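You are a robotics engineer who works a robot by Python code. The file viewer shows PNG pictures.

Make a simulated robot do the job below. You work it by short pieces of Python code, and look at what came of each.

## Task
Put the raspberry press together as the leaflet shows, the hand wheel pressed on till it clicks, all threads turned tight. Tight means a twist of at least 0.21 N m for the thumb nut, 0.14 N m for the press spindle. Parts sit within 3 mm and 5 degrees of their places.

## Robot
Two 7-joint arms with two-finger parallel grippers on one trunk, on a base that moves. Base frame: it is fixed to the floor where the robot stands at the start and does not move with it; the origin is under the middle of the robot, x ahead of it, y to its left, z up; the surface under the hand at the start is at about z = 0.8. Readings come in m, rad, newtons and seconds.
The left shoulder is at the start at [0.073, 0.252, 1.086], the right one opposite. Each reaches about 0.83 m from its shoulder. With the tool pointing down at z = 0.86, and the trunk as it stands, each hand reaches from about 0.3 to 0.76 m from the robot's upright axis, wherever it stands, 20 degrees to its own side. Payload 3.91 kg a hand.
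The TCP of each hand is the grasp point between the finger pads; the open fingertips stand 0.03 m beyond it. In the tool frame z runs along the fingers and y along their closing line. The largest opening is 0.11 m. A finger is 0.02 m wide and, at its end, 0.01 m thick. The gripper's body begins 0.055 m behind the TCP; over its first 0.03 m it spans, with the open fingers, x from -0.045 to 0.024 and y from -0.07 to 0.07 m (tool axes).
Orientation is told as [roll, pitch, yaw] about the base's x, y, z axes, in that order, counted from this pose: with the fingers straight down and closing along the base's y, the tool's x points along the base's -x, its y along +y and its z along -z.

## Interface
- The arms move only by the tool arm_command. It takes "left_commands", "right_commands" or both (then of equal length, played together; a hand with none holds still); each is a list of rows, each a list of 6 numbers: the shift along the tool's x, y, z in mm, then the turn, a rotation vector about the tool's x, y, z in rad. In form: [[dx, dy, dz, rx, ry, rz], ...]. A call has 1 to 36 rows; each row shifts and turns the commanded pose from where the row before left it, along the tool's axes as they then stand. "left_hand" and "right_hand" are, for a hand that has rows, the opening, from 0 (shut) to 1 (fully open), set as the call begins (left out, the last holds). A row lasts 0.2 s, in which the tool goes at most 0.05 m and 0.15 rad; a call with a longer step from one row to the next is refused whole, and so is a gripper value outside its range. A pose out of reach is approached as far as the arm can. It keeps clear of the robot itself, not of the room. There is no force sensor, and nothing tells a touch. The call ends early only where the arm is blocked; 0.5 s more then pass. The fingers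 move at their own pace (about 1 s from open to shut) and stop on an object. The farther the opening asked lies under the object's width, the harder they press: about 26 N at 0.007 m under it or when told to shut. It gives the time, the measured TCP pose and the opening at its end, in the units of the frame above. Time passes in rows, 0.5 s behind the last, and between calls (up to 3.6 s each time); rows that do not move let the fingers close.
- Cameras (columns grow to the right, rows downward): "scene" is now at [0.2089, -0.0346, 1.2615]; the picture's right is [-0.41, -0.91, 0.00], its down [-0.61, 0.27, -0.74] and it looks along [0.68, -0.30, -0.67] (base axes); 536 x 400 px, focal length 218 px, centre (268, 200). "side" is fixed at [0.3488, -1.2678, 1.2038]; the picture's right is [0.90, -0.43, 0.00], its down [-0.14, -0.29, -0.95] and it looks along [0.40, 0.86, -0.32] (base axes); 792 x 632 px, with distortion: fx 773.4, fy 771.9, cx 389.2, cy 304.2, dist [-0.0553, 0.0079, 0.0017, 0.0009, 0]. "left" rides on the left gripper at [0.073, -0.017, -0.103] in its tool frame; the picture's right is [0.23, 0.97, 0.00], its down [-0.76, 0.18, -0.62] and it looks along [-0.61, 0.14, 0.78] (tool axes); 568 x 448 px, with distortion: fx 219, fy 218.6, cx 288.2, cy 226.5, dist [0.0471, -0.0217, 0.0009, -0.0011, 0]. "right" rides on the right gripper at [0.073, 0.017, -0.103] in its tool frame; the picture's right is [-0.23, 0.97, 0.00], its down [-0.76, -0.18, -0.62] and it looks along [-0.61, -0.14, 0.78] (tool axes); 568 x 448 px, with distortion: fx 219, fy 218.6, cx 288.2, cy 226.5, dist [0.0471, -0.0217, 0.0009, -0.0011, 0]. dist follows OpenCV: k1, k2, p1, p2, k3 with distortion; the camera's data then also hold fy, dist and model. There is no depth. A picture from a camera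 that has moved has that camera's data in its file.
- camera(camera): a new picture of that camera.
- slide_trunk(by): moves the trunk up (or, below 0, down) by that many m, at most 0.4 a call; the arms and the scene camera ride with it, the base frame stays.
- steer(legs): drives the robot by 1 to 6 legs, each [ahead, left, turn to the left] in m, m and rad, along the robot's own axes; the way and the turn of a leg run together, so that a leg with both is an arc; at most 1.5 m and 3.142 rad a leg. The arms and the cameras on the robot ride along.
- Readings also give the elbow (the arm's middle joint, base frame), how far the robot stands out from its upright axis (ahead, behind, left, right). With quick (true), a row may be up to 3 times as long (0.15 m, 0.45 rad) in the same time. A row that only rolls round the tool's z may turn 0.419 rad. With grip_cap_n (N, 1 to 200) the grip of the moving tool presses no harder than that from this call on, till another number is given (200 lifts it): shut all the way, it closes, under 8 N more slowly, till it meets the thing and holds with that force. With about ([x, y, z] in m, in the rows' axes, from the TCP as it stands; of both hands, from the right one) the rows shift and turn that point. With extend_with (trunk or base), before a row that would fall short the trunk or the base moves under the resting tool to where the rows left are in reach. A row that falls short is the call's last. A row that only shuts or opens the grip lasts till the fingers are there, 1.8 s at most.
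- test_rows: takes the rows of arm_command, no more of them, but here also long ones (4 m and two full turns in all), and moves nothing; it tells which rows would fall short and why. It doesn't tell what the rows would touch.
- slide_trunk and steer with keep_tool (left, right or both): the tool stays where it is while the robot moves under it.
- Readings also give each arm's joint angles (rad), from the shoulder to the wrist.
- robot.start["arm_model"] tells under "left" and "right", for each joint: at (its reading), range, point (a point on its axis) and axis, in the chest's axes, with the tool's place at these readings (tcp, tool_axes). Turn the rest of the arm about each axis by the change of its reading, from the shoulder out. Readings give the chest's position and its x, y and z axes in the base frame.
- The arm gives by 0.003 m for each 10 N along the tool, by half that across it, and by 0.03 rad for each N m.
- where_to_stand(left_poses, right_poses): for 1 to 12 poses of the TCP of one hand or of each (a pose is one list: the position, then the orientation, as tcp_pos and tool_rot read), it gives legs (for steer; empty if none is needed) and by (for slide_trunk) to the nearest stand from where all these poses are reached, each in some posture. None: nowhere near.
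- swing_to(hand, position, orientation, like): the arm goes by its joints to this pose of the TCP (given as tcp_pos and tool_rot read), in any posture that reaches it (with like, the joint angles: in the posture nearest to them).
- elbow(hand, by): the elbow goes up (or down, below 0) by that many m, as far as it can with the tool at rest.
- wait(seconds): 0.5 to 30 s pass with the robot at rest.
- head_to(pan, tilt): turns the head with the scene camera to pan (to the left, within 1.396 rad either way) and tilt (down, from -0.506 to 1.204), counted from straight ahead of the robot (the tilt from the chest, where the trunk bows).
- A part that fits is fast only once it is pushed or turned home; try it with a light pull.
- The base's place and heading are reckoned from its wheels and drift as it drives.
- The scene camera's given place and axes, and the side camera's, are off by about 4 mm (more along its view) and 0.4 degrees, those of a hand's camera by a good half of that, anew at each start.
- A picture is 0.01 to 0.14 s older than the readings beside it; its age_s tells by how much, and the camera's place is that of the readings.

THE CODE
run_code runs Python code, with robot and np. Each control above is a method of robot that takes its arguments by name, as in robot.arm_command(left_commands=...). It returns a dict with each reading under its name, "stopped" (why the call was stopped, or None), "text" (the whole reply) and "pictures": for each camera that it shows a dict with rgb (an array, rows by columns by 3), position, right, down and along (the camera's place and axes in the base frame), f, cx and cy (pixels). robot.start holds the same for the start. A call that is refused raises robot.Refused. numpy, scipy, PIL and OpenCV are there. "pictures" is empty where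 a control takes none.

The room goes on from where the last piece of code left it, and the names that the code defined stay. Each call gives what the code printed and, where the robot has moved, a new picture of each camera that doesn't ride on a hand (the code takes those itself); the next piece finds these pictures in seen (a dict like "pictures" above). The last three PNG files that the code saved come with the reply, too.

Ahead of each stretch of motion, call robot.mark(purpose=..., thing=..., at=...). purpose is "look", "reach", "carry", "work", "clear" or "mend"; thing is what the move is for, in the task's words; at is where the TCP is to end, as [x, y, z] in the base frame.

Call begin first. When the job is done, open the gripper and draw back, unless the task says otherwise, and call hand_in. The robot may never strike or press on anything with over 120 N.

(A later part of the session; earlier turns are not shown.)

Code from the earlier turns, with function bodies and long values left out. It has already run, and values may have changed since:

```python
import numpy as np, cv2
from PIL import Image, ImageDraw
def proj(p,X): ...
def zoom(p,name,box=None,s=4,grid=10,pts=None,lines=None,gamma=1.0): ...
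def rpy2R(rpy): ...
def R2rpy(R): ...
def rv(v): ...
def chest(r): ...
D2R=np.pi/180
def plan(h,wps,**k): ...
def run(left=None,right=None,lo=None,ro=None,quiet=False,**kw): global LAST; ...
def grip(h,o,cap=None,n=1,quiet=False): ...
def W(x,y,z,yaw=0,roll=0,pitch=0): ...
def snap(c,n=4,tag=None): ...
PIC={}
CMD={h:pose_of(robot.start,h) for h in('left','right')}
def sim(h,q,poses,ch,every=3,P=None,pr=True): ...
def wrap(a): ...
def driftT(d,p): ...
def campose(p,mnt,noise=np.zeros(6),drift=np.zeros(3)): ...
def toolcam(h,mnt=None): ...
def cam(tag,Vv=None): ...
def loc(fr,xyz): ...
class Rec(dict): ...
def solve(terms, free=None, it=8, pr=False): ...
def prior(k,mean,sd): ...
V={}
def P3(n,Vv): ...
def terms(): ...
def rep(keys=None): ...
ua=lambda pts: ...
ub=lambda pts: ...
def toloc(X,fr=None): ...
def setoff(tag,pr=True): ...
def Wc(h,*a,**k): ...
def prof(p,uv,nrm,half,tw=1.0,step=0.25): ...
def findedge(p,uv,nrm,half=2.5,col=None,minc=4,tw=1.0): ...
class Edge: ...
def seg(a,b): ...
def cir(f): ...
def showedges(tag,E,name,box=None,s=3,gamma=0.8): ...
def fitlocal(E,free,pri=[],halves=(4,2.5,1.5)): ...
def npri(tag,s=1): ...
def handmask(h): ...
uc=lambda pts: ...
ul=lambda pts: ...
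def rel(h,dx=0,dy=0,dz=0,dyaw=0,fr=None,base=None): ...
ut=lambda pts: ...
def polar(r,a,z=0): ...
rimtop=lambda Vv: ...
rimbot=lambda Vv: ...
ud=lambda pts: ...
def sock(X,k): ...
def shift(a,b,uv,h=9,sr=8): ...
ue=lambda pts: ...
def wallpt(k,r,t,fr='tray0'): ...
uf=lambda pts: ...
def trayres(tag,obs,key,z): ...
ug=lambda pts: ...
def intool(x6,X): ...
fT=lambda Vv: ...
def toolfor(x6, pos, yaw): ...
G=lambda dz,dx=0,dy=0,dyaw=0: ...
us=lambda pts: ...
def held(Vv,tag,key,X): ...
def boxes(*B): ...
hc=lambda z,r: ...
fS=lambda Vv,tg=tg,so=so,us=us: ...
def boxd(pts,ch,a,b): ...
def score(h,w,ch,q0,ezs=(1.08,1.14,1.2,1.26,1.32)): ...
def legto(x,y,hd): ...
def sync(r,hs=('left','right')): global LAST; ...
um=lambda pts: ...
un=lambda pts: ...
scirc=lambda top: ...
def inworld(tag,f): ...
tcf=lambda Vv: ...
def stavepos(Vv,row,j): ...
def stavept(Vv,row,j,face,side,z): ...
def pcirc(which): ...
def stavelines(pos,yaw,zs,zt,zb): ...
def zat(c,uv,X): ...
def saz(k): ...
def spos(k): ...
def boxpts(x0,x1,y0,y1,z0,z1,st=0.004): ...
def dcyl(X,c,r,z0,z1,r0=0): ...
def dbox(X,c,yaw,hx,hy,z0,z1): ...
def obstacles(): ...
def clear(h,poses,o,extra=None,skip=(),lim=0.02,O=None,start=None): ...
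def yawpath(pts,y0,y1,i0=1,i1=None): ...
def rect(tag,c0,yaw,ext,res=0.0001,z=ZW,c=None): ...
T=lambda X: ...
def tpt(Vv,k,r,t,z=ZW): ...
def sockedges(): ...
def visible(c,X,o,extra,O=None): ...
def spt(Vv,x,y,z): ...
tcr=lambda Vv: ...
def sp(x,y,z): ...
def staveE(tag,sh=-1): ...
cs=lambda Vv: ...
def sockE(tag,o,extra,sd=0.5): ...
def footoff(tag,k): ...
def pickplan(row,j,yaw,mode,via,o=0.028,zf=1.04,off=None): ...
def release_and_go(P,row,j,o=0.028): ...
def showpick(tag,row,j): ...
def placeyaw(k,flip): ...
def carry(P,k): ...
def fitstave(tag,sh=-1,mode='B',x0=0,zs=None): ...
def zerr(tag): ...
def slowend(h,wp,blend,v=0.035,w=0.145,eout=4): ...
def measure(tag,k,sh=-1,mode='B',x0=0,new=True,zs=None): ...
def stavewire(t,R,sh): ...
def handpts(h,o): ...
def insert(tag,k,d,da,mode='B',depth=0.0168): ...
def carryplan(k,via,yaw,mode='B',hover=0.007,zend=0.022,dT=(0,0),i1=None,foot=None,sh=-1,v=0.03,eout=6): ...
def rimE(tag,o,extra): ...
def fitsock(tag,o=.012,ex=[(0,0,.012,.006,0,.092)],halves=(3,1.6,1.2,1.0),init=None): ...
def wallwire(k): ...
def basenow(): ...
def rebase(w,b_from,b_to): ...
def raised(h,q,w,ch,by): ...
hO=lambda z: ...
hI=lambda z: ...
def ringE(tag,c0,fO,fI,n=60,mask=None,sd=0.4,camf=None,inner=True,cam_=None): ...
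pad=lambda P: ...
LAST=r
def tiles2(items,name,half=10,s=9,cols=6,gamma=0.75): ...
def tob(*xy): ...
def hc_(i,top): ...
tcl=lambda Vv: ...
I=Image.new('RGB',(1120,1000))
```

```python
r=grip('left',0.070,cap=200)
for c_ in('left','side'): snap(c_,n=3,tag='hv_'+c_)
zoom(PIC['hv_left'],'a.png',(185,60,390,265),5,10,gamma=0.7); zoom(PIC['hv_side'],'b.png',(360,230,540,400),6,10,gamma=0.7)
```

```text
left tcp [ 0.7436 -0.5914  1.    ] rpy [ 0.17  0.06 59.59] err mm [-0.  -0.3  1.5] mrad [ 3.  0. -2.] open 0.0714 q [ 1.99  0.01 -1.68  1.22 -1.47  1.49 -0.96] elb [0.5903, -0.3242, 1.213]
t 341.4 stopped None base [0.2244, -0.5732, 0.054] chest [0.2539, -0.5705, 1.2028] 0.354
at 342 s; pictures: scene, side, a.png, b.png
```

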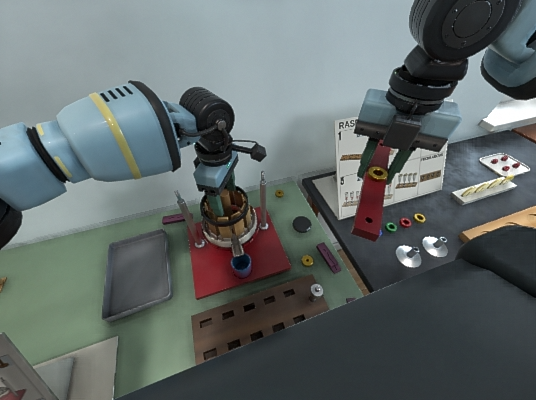

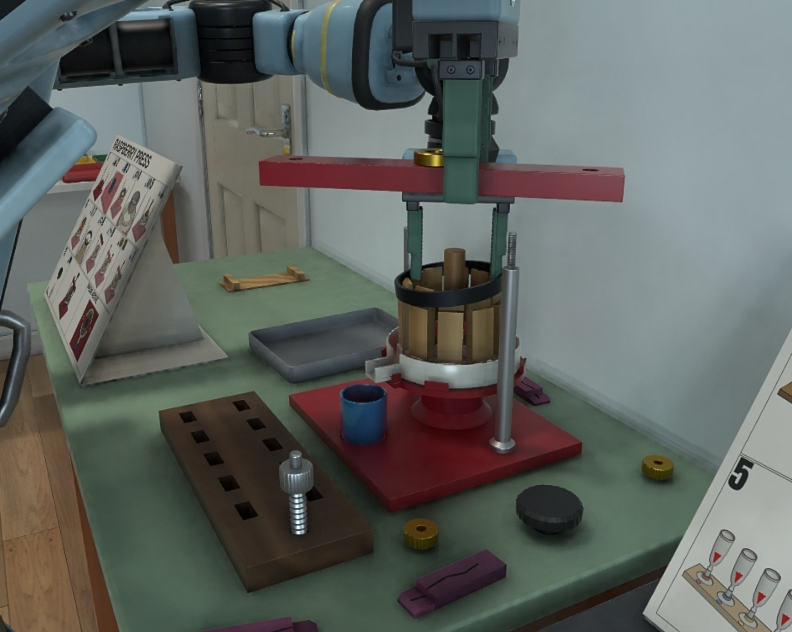

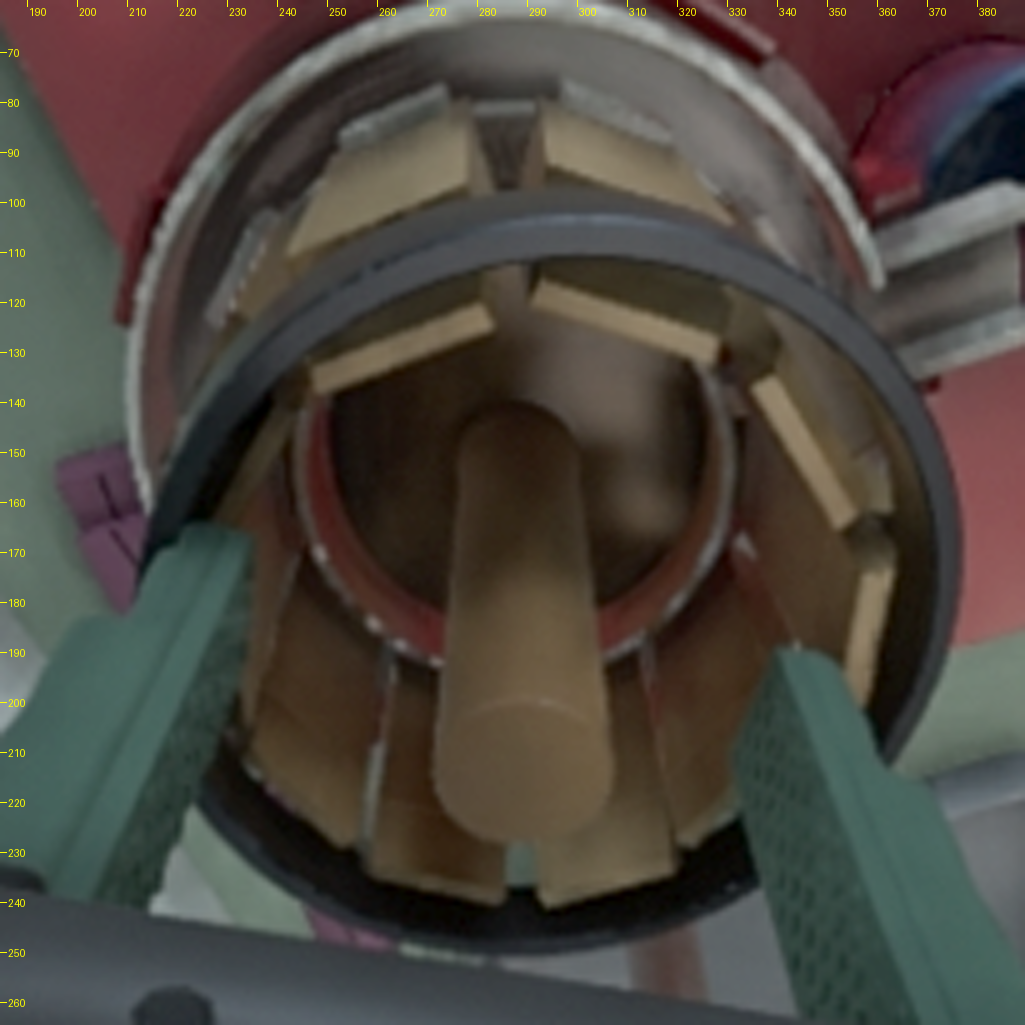

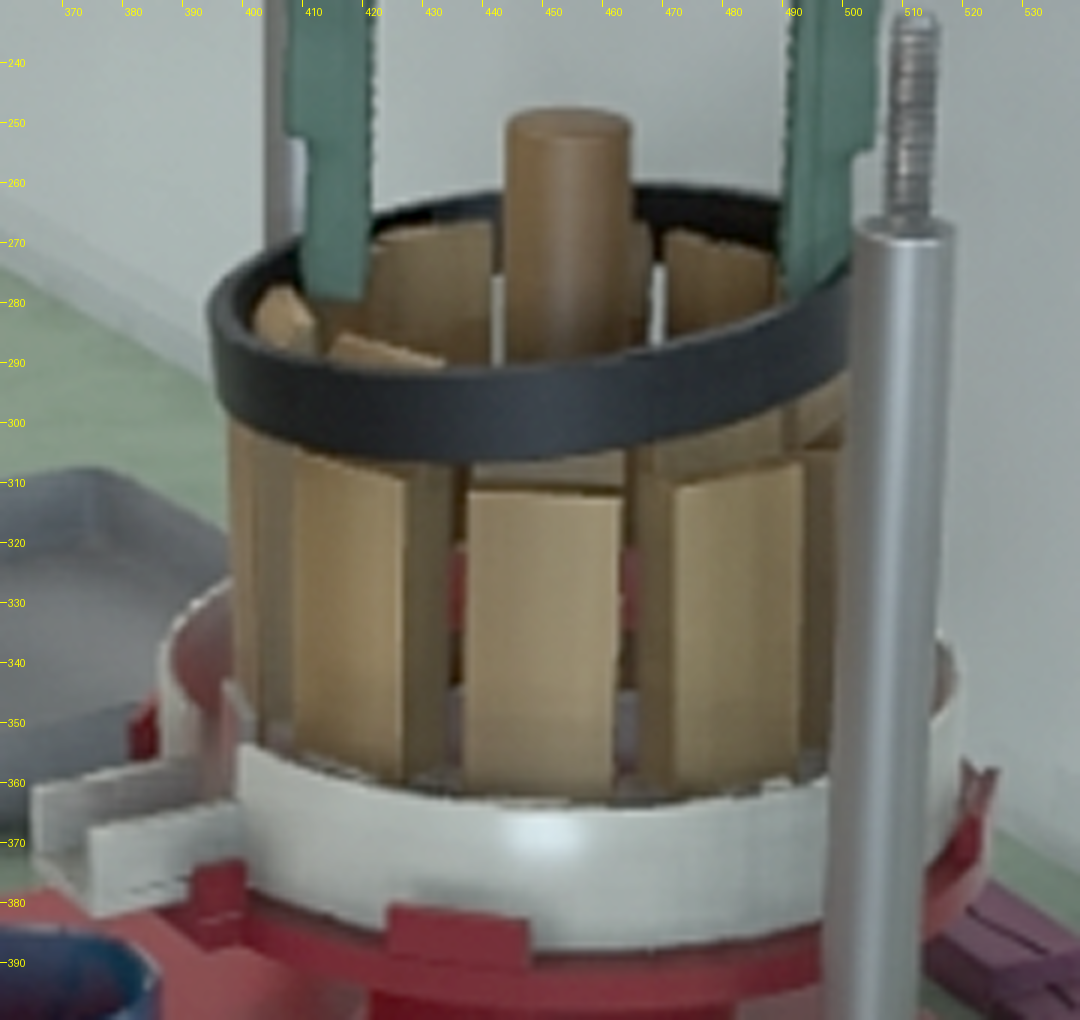

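```python
C0=CMD['left'].copy(); Rl=rpy2R(C0[3:]); uy=Rl[:,1]; print(uy)
def at(c,dz=0,phi=0,o=0.107):
    p=C0[:3]+uy*c+[0,0,dz]; Rn=Rl@rv([phi*D2R,0,0]); a=np.array([0,-(o/2+0.009),0.028])
    return np.r_[p+Rl@a-Rn@a,R2rpy(Rn)]
P3_=[at(0.010,0.001)]+[at(0.010+0.0013*f,0.001+0.0005*f,7*f) for f in (0.15,0.45,0.8,1)]
sim('left',np.array(LAST['left_joint angles']),P3_,chest(LAST),every=9)
r=run(left=[at(0),at(0),at(0.0025,0.0005),at(0.005,0.001)],lo=0.085)
r=run(left=[at(0.005,0.001),at(0.005,0.001),at(0.0075,0.001),at(0.010,0.001)],lo=0.096)
for c_ in('left','side'): snap(c_,n=3,tag='hw_'+c_)
zoom(PIC['hw_left'],'a.png',(175,60,400,265),5,10,gamma=0.7); zoom(PIC['hw_side'],'b.png',(360,230,540,400),6,10,gamma=0.7)
```

```text
[-0.8633  0.5047  0.0002]
  4 [ 0.731 -0.584  0.992] 60 q [ 1.99  0.12 -1.7   1.45 -1.58  1.37 -0.82] elb [ 0.591 -0.29   1.213] err 0.0 clear 0.146
  min clear 0.146 max err 0.0
left tcp [ 0.7398 -0.5874  0.9983] rpy [ 0.17  0.06 59.76] err mm [ 0.5  1.2 -1.2] mrad [3. 0. 1.] open 0.0855 q [ 1.99  0.03 -1.69  1.26 -1.47  1.48 -0.93] elb [0.5909, -0.3175, 1.2131]
t 342.9 stopped None base [0.2244, -0.5732, 0.054] chest [0.2539, -0.5704, 1.2027] 0.354
left tcp [ 0.735  -0.5853  0.999 ] rpy [ 0.06  0.06 59.76] err mm [-0.   0.8 -0.5] mrad [1. 0. 1.] open 0.0965 q [ 1.99  0.04 -1.69  1.29 -1.48  1.48 -0.92] elb [0.589, -0.3127, 1.2152]
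t 344.4 stopped None base [0.2244, -0.5732, 0.054] chest [0.2539, -0.5703, 1.2028] 0.354
at 344 s; pictures: scene, side, a.png, b.png
```

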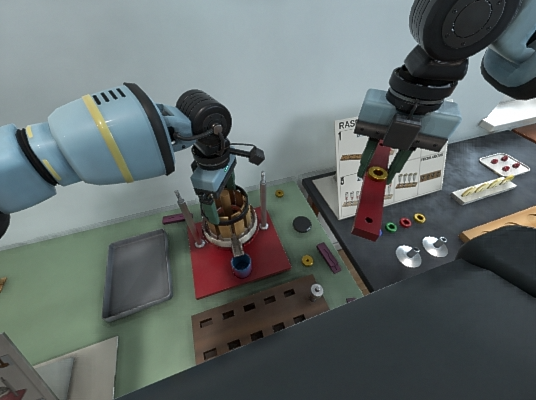

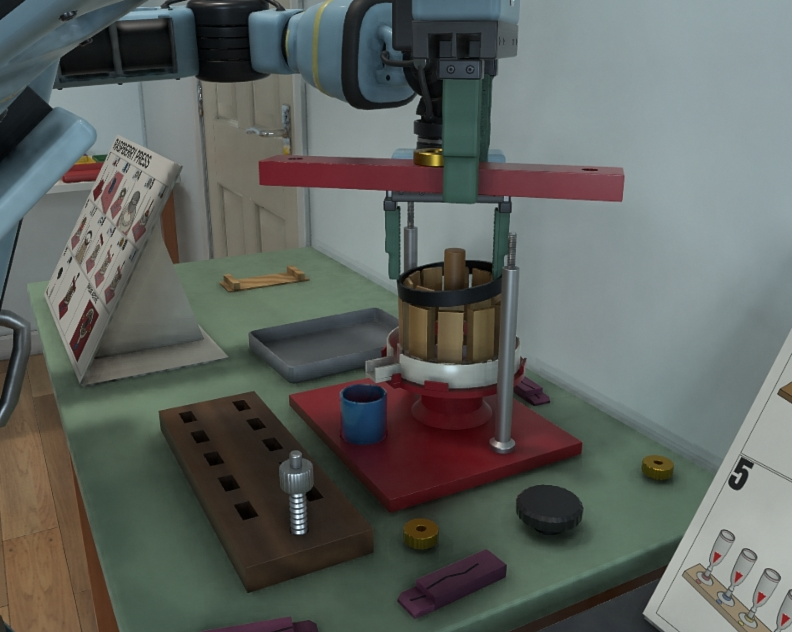

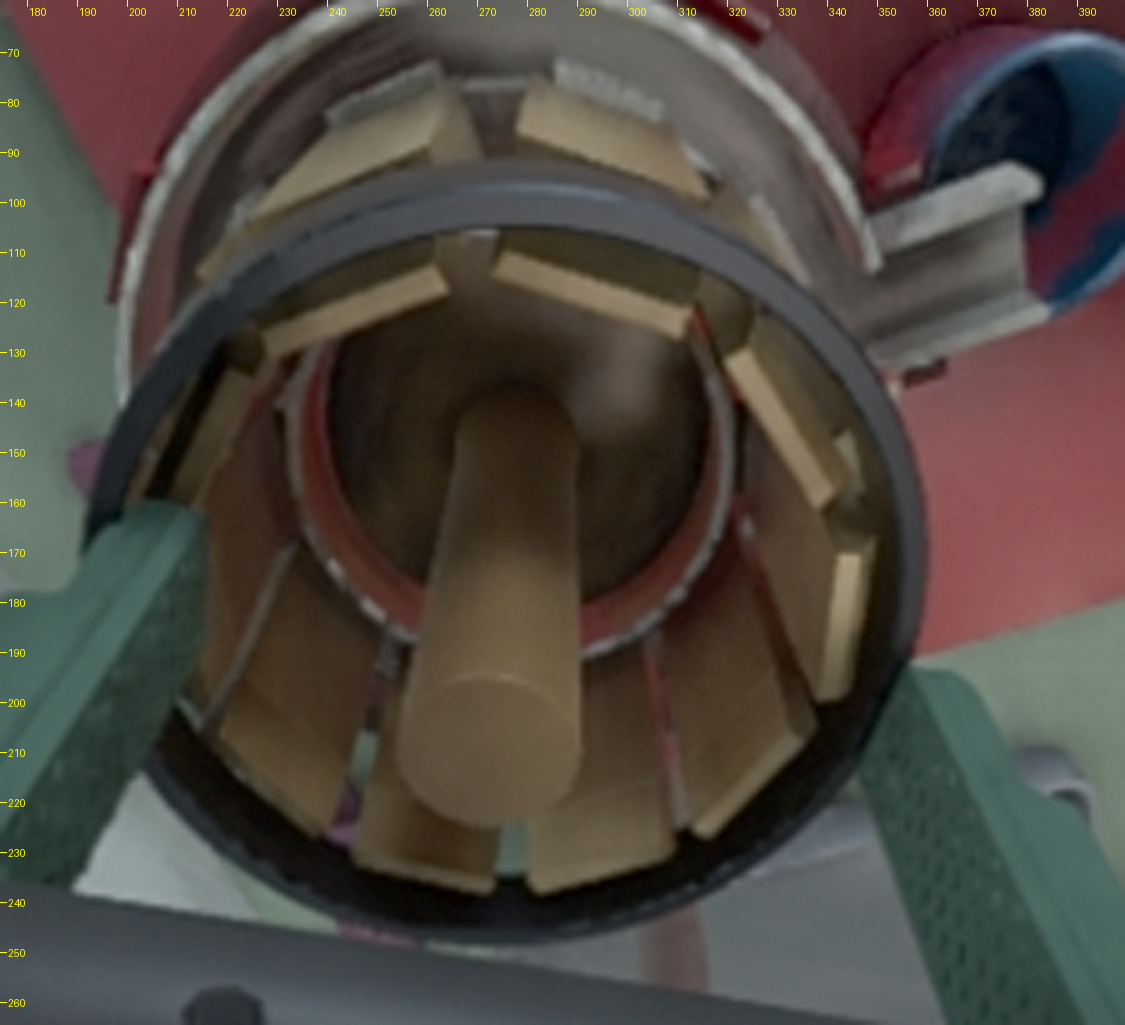

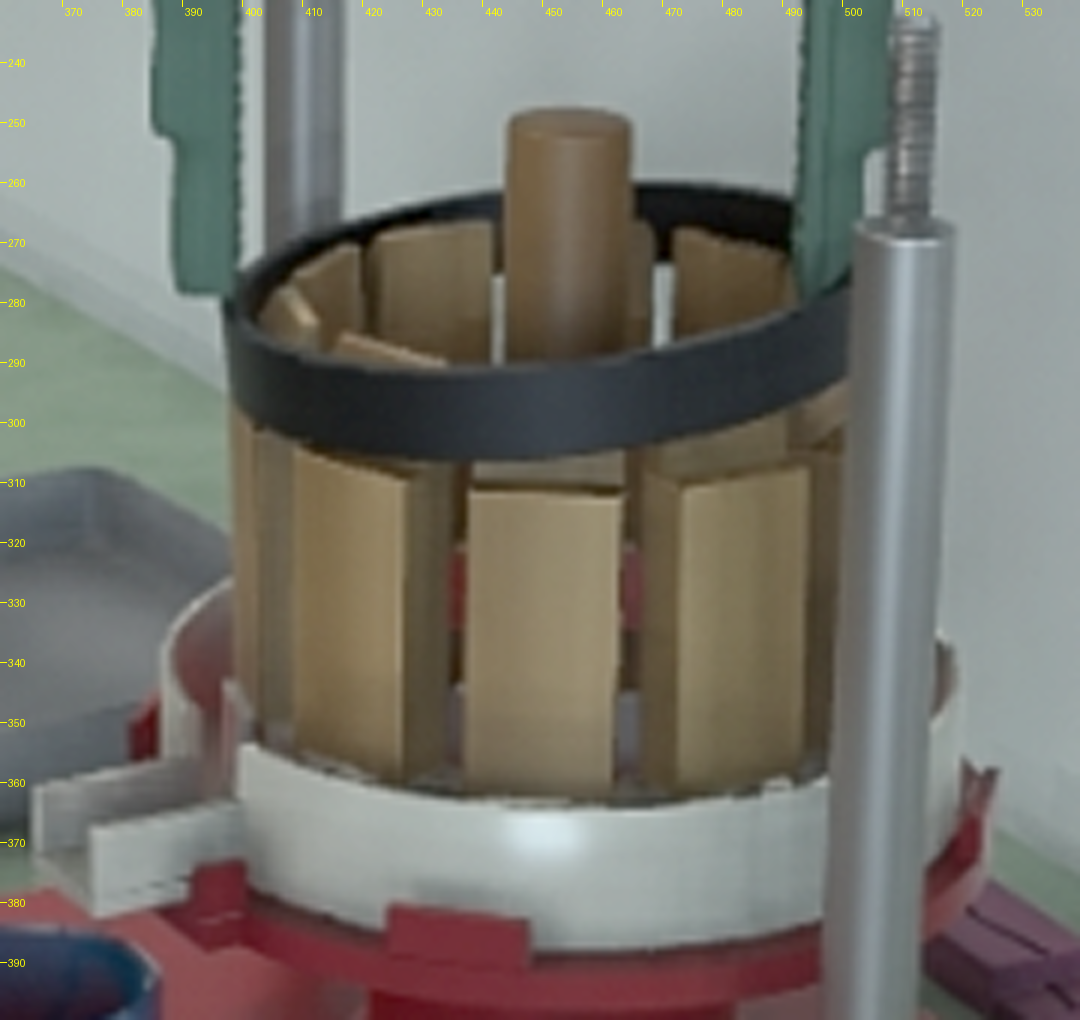

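```python
r=run(left=[at(0.010,0.001)]+P3_,lo=0.107)
for c_ in('left','side'): snap(c_,n=3,tag='hx_'+c_)
zoom(PIC['hx_left'],'a.png',(175,60,400,265),5,10,gamma=0.7); zoom(PIC['hx_side'],'b.png',(360,230,540,400),6,10,gamma=0.7)
```

```text
left tcp [ 0.7312 -0.5845  0.9916] rpy [-7.05  0.06 59.82] err mm [-0.1 -0.6 -0.5] mrad [-1.  0.  2.] open 0.1077 q [ 1.99  0.12 -1.7   1.44 -1.58  1.37 -0.82] elb [0.5894, -0.2916, 1.2114]
t 346.2 stopped None base [0.2243, -0.5732, 0.054] chest [0.2538, -0.5701, 1.2028] 0.354
at 346 s; pictures: scene, side, a.png, b.png
```

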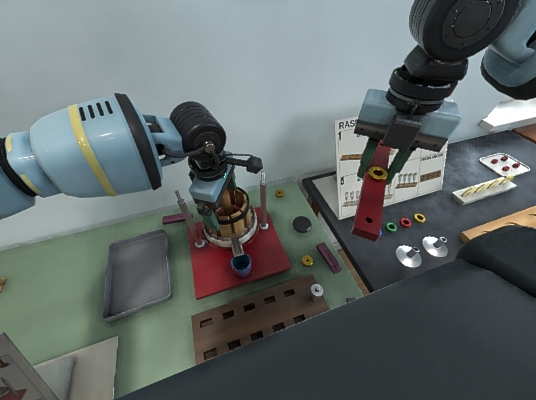

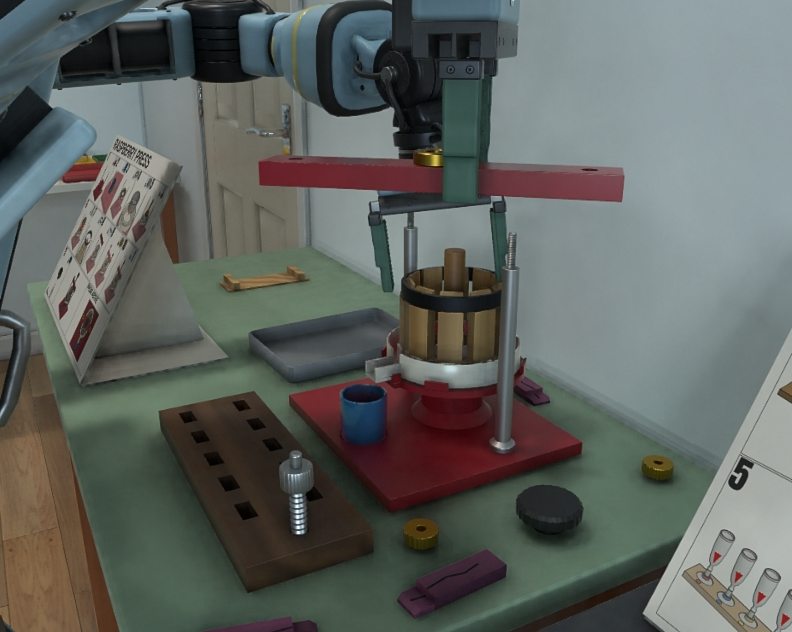

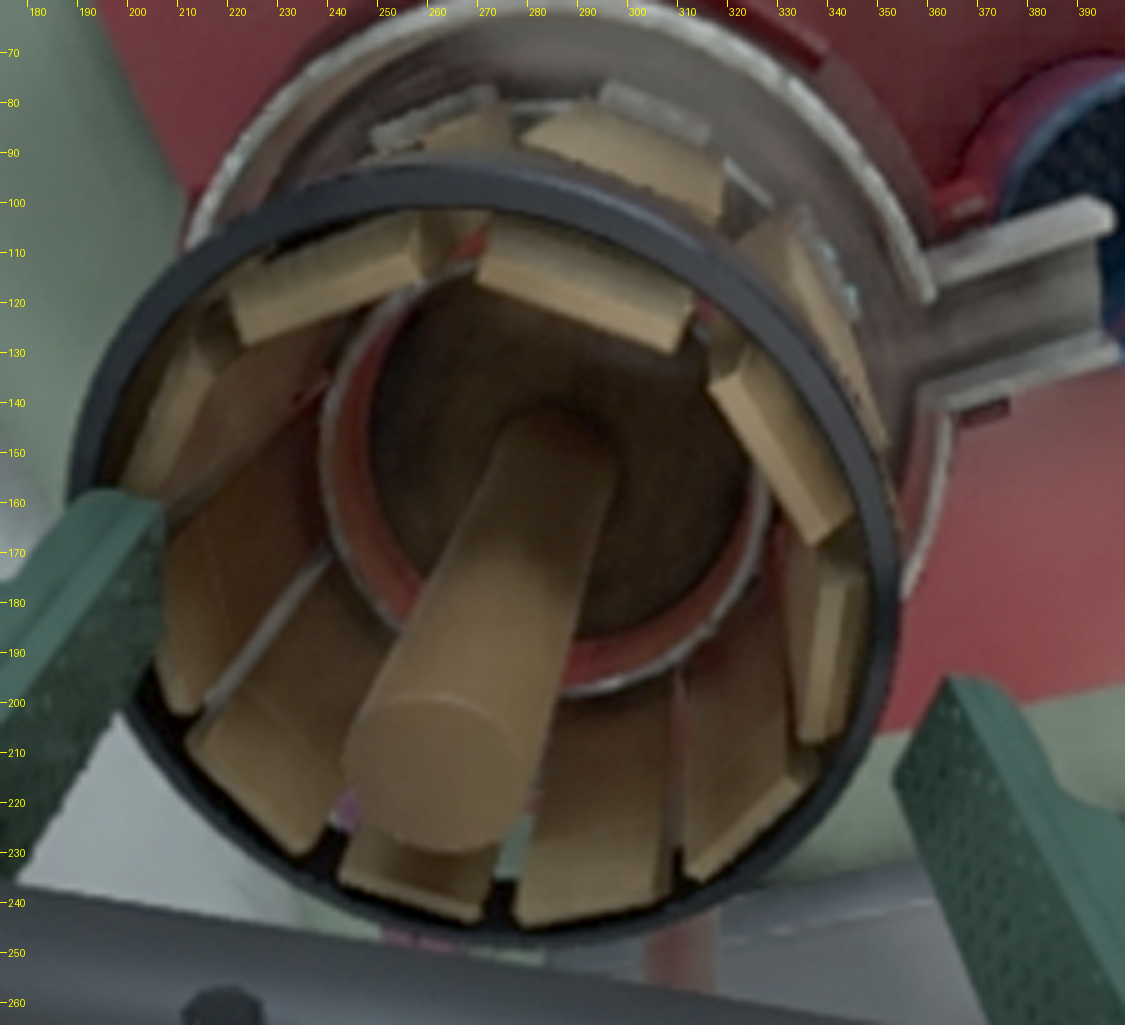

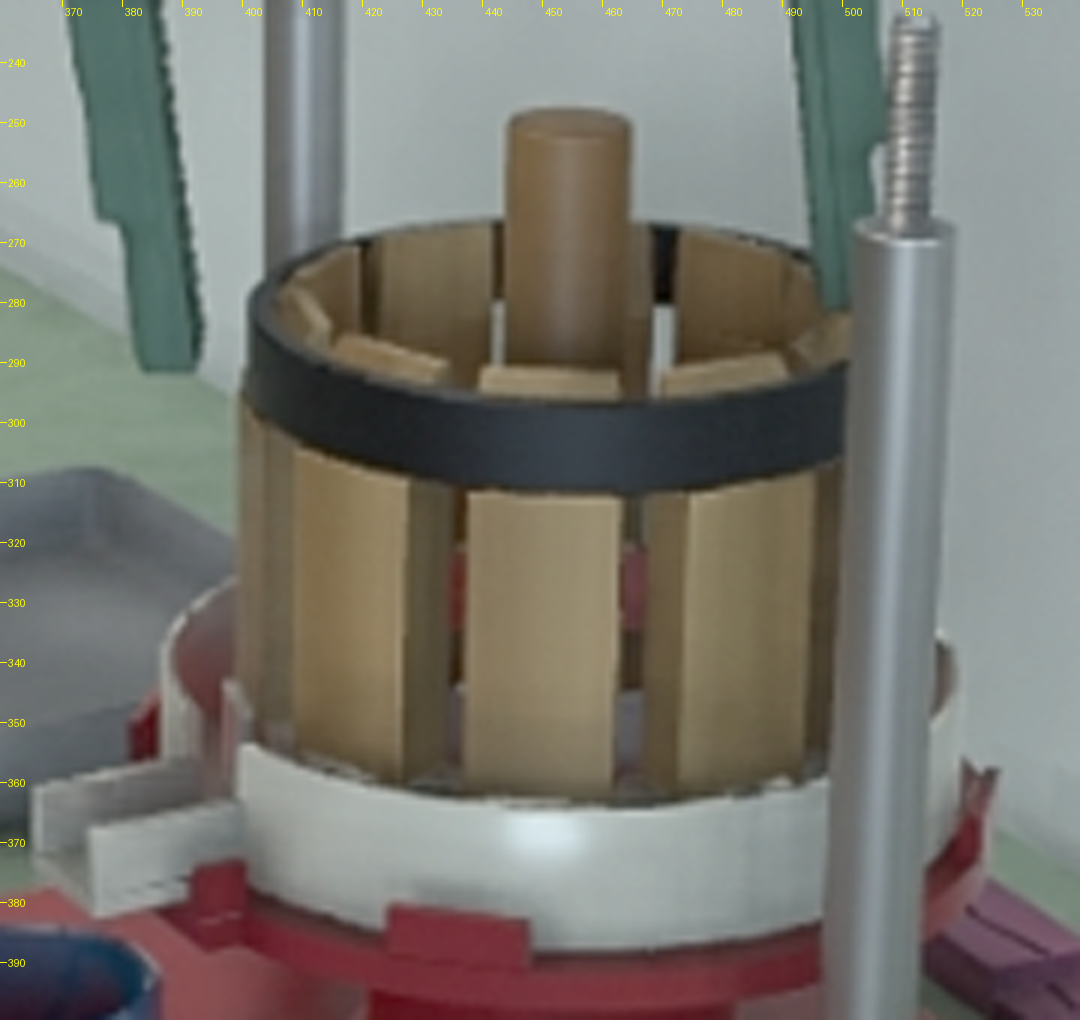

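```python
up=CMD['left'].copy(); up[2]+=0.045; up2=W(0.728,-0.575,1.09,58); pk=W(0.68,-0.29,1.11,45)
P=plan('left',[up,up2,pk],v=0.035,blend=0.025,ein=2); sim('left',np.array(LAST['left_joint angles']),P,chest(LAST),every=5); PLACED=list(range(10))
clear('left',P,0.107,lim=0.02)
robot.mark(purpose='clear',thing='hoop',at=[0.68,-0.29,1.11])
r=run(left=P)
for c_ in('right','side','scene'): snap(c_,tag='bq_'+c_)
zoom(PIC['bq_right'],'a.png',(170,0,400,260),4,10,gamma=0.7); zoom(PIC['bq_side'],'b.png',(240,120,650,400),3,20,gamma=0.7)
```

```text
4 [ 0.72  -0.529  1.093] 56 q [ 2.13  0.22 -1.59  1.47 -1.37  1.61 -0.97] elb [ 0.579 -0.255  1.264] err 0.0 clear 0.183
  9 [ 0.691 -0.358  1.105] 48 q [ 2.16  0.71 -1.58  1.8  -1.37  1.67 -1.26] elb [ 0.512 -0.11   1.259] err 0.0 clear 0.189
  12 [ 0.68 -0.29  1.11] 45 q [ 2.17  0.88 -1.57  1.84 -1.37  1.71 -1.44] elb [ 0.472 -0.067  1.252] err 0.0 clear 0.192
  min clear 0.149 max err 0.0
  clearances mm(row): tips-s3 2(0), tips-s4 2(0), tips-s9 5(0), tips-s8 6(0), fing-s9 17(0), fing-s8 17(0), tips-s5 19(0)
left tcp [ 0.6795 -0.29    1.109 ] rpy [-0.11 -0.06 44.98] err mm [-0.5  0.  -1. ] mrad [-2. -1. -0.] open 0.1076 q [ 2.17  0.88 -1.57  1.85 -1.37  1.71 -1.44] elb [0.4718, -0.0674, 1.2515]
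t 349.1 stopped None base [0.2243, -0.5732, 0.054] chest [0.2536, -0.5703, 1.2031] 0.353
at 349 s; pictures: scene, side, a.png, b.png
```

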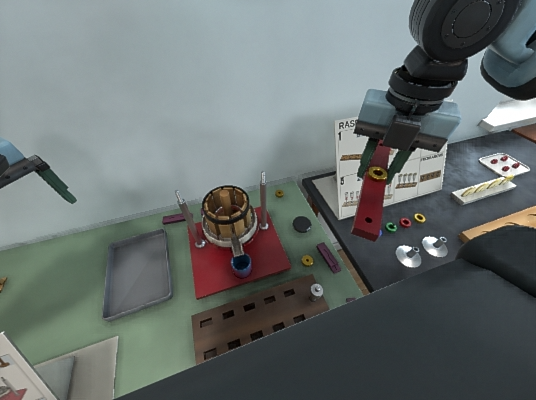

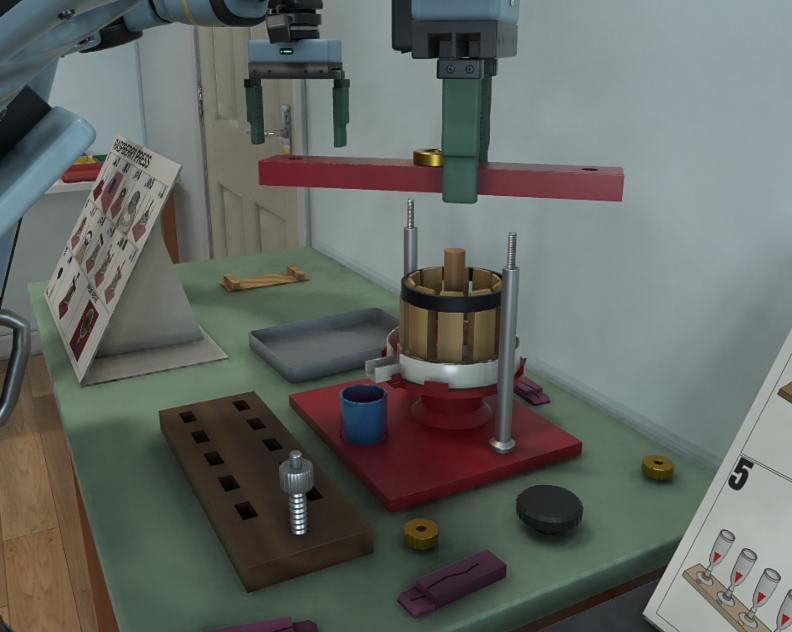

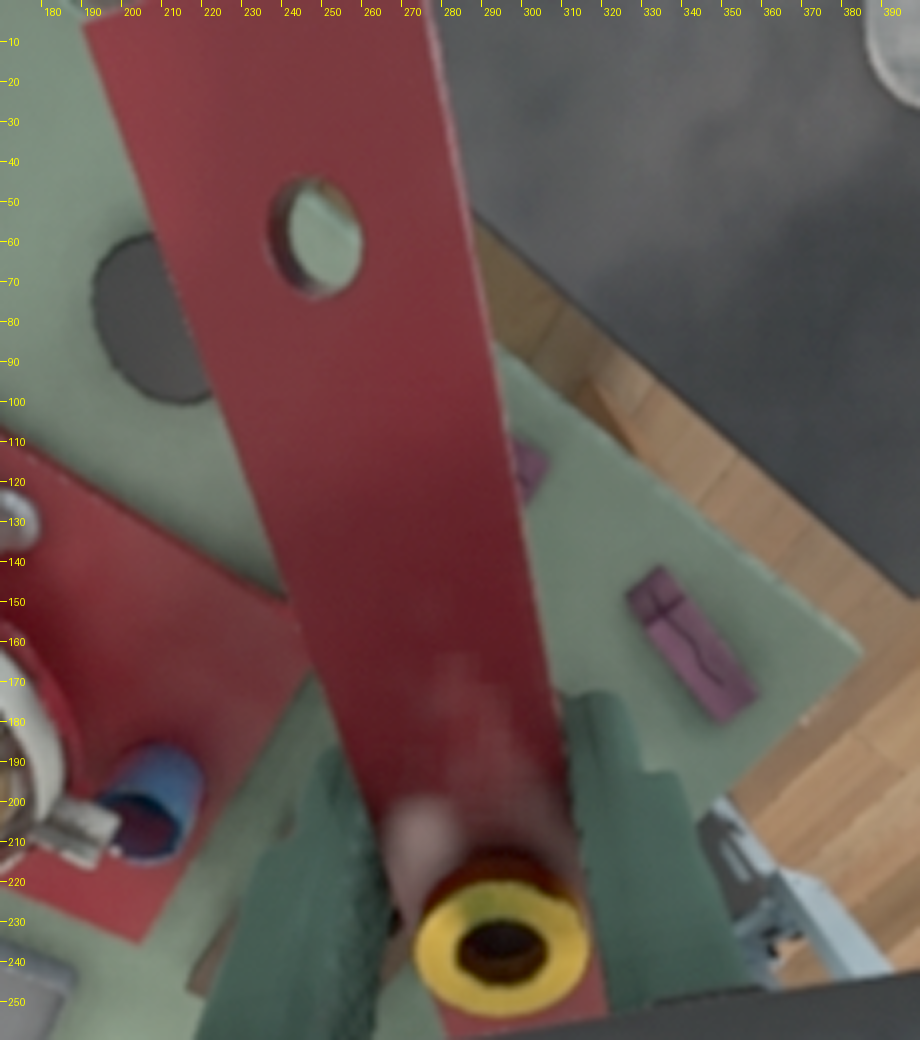

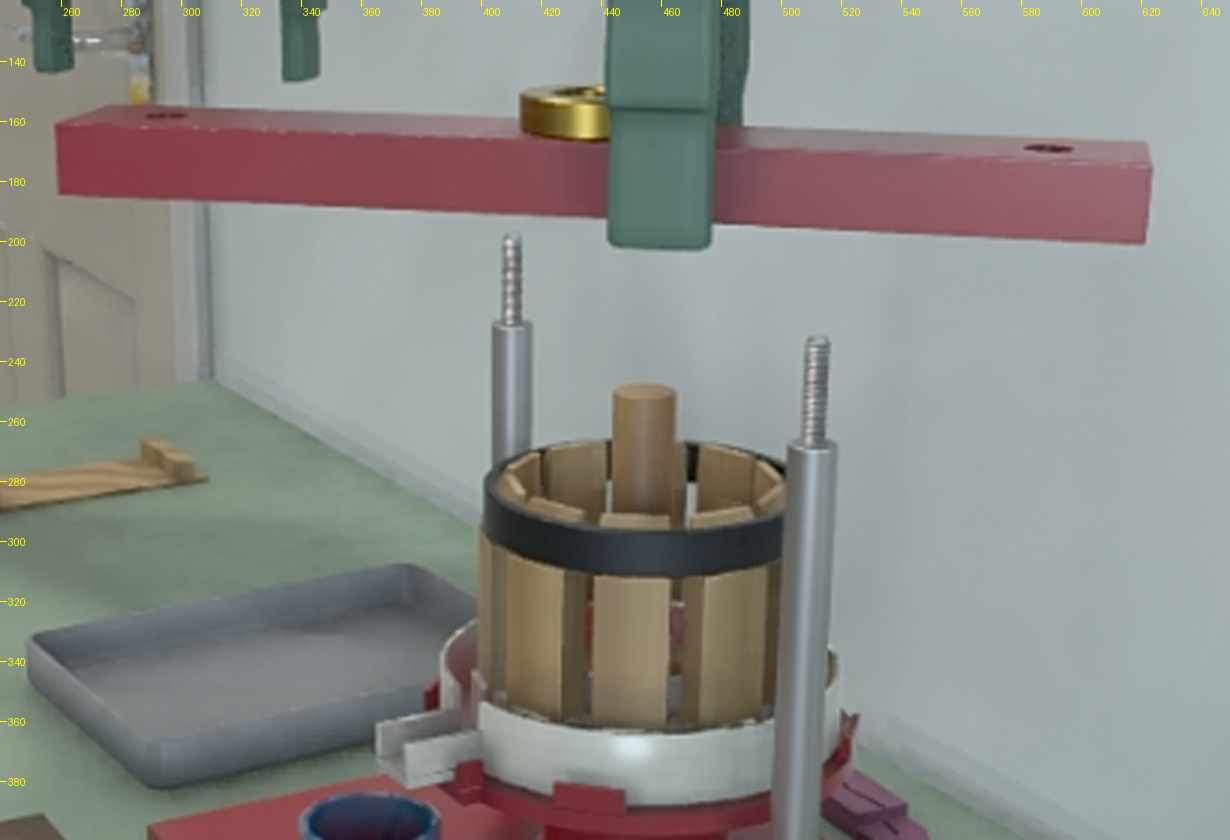

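```python
import inspect
import glob
zoom(PIC['bq_right'],'a.png',None,2,50)
zoom(PIC['bq_side'],'b.png',(240,100,660,420),3,20)
zoom(PIC['bq_scene'],'c.png',None,2,50)
print({k:np.round(v,4) for k,v in V.items() if not k.startswith('n_')})
```

```text
{'m_left': array([ 0.0009,  0.0005, -0.0021,  0.0028,  0.0003,  0.0011]), 'm_right': array([ 0.0014,  0.0007, -0.001 , -0.0005, -0.0008, -0.0041]), 'm_scene': array([-0.0001,  0.0008,  0.0034, -0.0049,  0.0005, -0.0106]), 'm_side': array([ 0.0014,  0.003 ,  0.0019, -0.0021, -0.0002,  0.0023]), 'd_1': array([ 0.0011, -0.0028, -0.0003]), 'press': array([ 0.7435, -0.5953,  0.0481]), 'pdim': array([-0.1444,  0.0799,  0.1243,  0.8128, -0.1085,  0.0946,  1.0358,  1.0014]), 'zt': array([0.7987]), 'rack': array([ 0.5072, -0.6219,  0.0481]), 'rdim': array([0.0544, 0.1518, 0.8206]), 'p_nut1': array([ 0.6112, -0.776 ,  0.8125]), 'p_nut2': array([ 0.8713, -0.7796,  0.8117]), 'p_peg': array([ 0.5131, -0.7475,  0.8933]), 'p_wheel': array([ 0.722 , -0.8035,  0.8239]), 'p_stem': array([0.7923, 0.1357, 0.914 ]), 'tray0': array([ 0.7553, -0.1271,  0.4036]), 'tdim': array([0.0429, 0.0586, 0.0201, 0.0725, 0.0229]), 'tray1': array([ 0.7538, -0.1287,  0.4086]), 'trayT': array([-0.0014, -0.0001,  0.037 ,  0.0036,  0.0002,  1.8869]), 'plat': array([0.8724, 0.078 ]), 'tray': array([ 0.7437, -0.5948,  3.1876]), 'zp': array([0.8738]), 'd_2': array([ 0.001 , -0.0045,  0.0046]), 'sieveT': array([-0.    , -0.0003,  0.0373, -0.0003,  0.0005,  0.    ]), 'sdim': array([0.04  , 0.0283]), 'grid': array([ 0.03  , -0.0773,  0.0499]), 'vdim': array([0.006 , 0.012 , 0.8743, 0.8927]), 'plateT': array([-0.0019,  0.0004,  0.12  ,  0.0006, -0.0005, -0.    ]), 'qdim': array([0.0371, 0.0077, 0.0107, 0.1162]), 'disc': array([ 0.744 , -0.5935,  0.9167,  0.0371,  0.0099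]), 'sv': array([ 0.7437, -0.5948,  0.908 ,  0.0403]), 'wdim': array([0.0419, 0.0445, 0.0573, 0.0601, 0.009 , 0.0127]), 'stT': array([-0.0005, -0.0003,  0.0162,  0.0019,  0.0017, -0.0004]), 'sL': array([0.0717]), 'rim': array([0.0719, 0.8973]), 'd_3': array([ 0.0002, -0.0026, -0.0048]), 'beam': array([0.7124, 0.0227, 0.0429]), 'bdim': array([0.1145, 0.0157, 0.8282, 0.016 , 0.095 , 0.8353]), 'hoop': array([0.6531, 0.1391, 0.0575, 0.0528, 0.812 ]), 'd_4': array([-0.0006, -0.0068,  0.0056]), 'hoopT': array([-0.0007,  0.0003,  0.0387, -0.0035,  0.0037,  0.    ]), 'hdim': array([0.0574, 0.0532, 0.014 ])}
at 349 s; pictures: a.png, b.png, c.png
```

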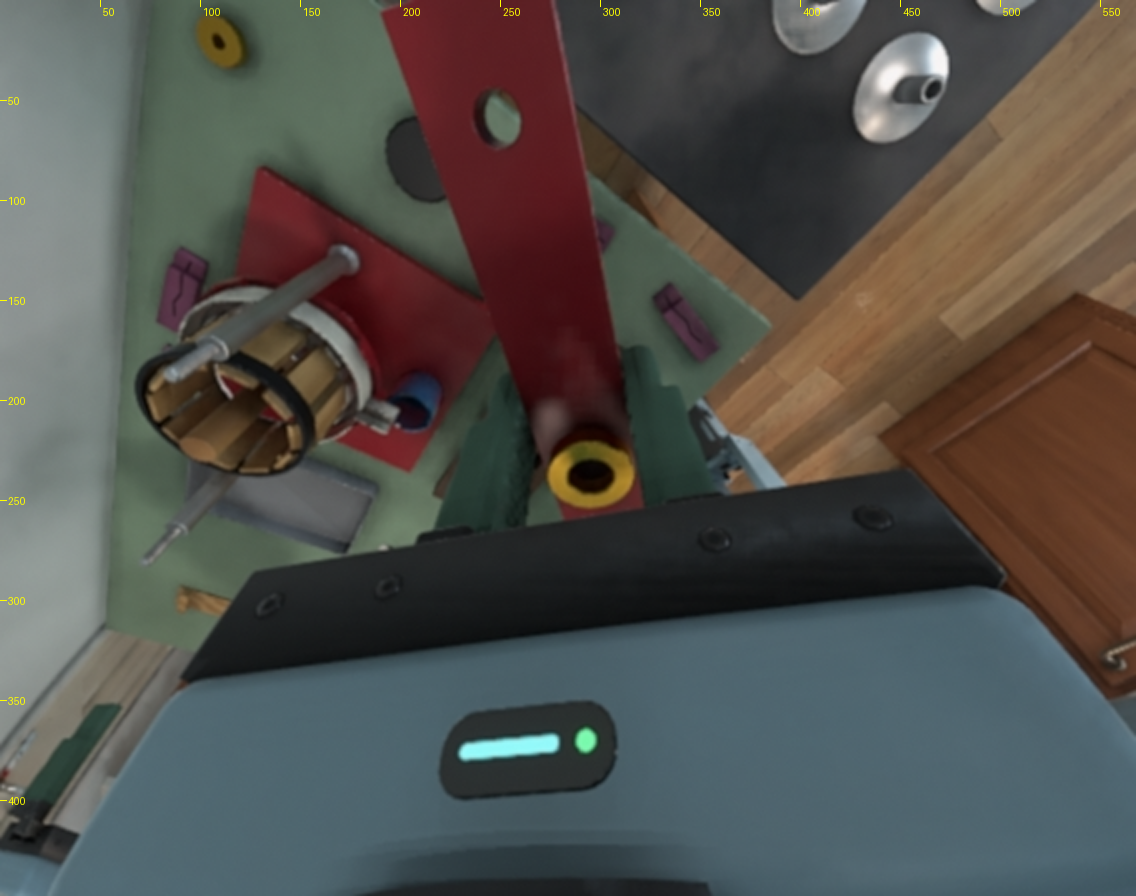

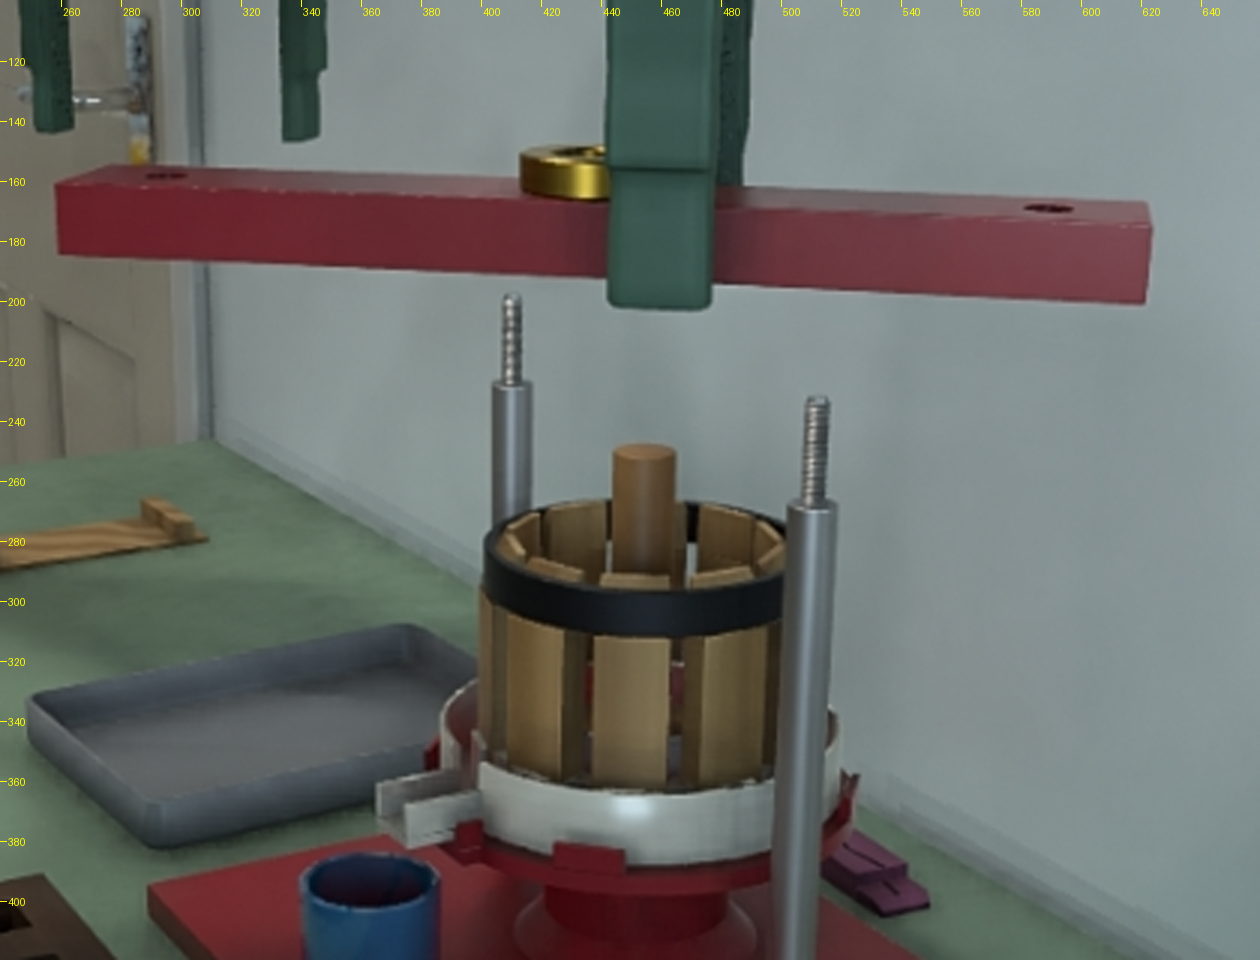

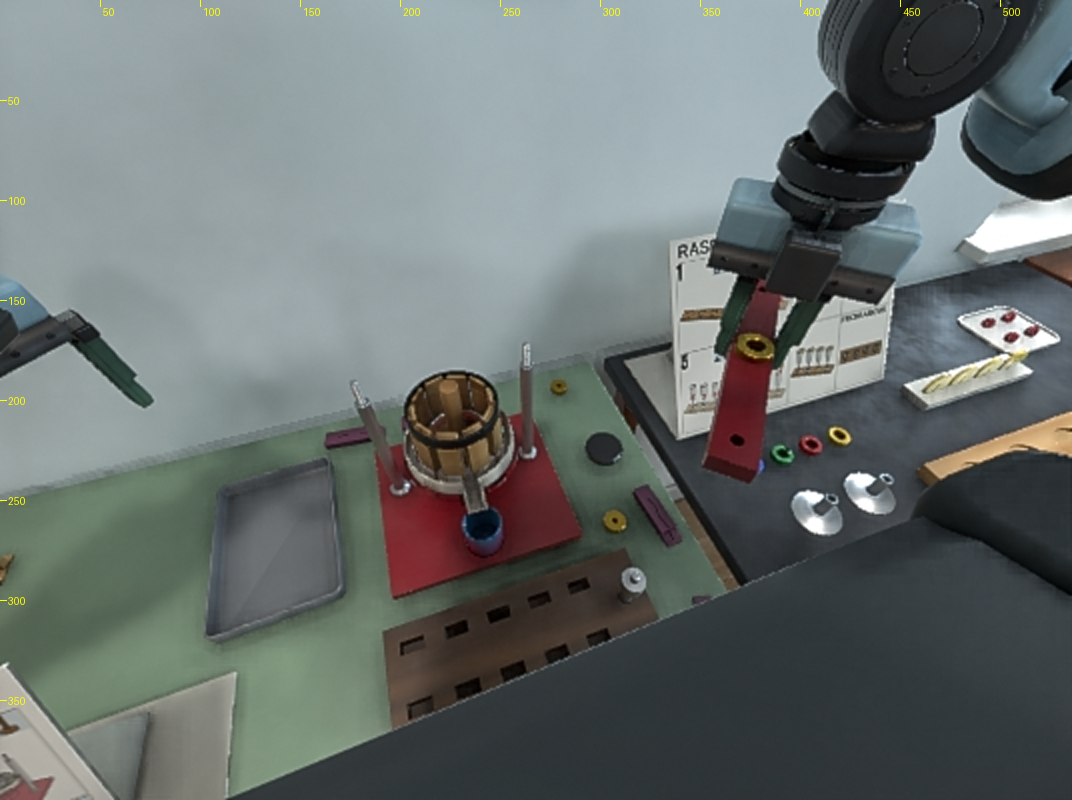

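```python
V['beamT']=np.array([-0.02,0,0.013,0,0,0.]); V['bd2']=np.array([0.1145,0.016,0.014,0.095,0.0058,0.0155,0.007,0.0085])
def bT(fn): return lambda Vv,t:intool(Vv['beamT'],fn(Vv['bd2'],np.asarray(t)))
def bline(a,b): return bT(lambda d,t:np.array(a(d))+t[:,None]*(np.array(b(d))-np.array(a(d))))
def bcir(c,r): return bT(lambda d,t:np.array(c(d))+r(d)*np.c_[np.cos(t),np.sin(t),0*t])
tcr=lambda Vv:toolcam('right',Vv['m_right'])
def beamlines(sc=None):
    L=[];t=np.linspace(0,1,20);a=np.linspace(0,2*np.pi,40)
    for sy in(-1,1):
        for z in(0,1): L.append(bline(lambda d:[-d[0],sy*d[1],-z*d[2]],lambda d:[d[0],sy*d[1],-z*d[2]])(V,t))
    for sx in(-1,1):
        for z in(0,1):
            L.append(bline(lambda d:[sx*d[0],-d[1],-z*d[2]],lambda d:[sx*d[0],d[1],-z*d[2]])(V,t))
            L.append(bcir(lambda d:[sx*d[3],0,-z*d[2]],lambda d:d[4])(V,a))
    L.append(bcir(lambda d:[0,0,d[6]],lambda d:d[5])(V,a));L.append(bcir(lambda d:[0,0,d[6]],lambda d:d[7])(V,a))
    return L
V.setdefault('n_bq_right',np.zeros(6))
t_,R_=cam('bq_right')['tool']
zoom(PIC['bq_right'],'a.png',(170,0,370,280),4,10,lines=[proj(tcr(V),l) for l in beamlines()])
zoom(PIC['bq_side'],'b.png',(240,120,660,230),3,20,lines=[proj(cam('bq_side'),t_+l@R_.T) for l in beamlines()])
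zoom(PIC['bq_right'],'c.png',(220,30,280,90),14,10,gamma=0.7)
```

```text
at 349 s; pictures: a.png, b.png, c.png
```

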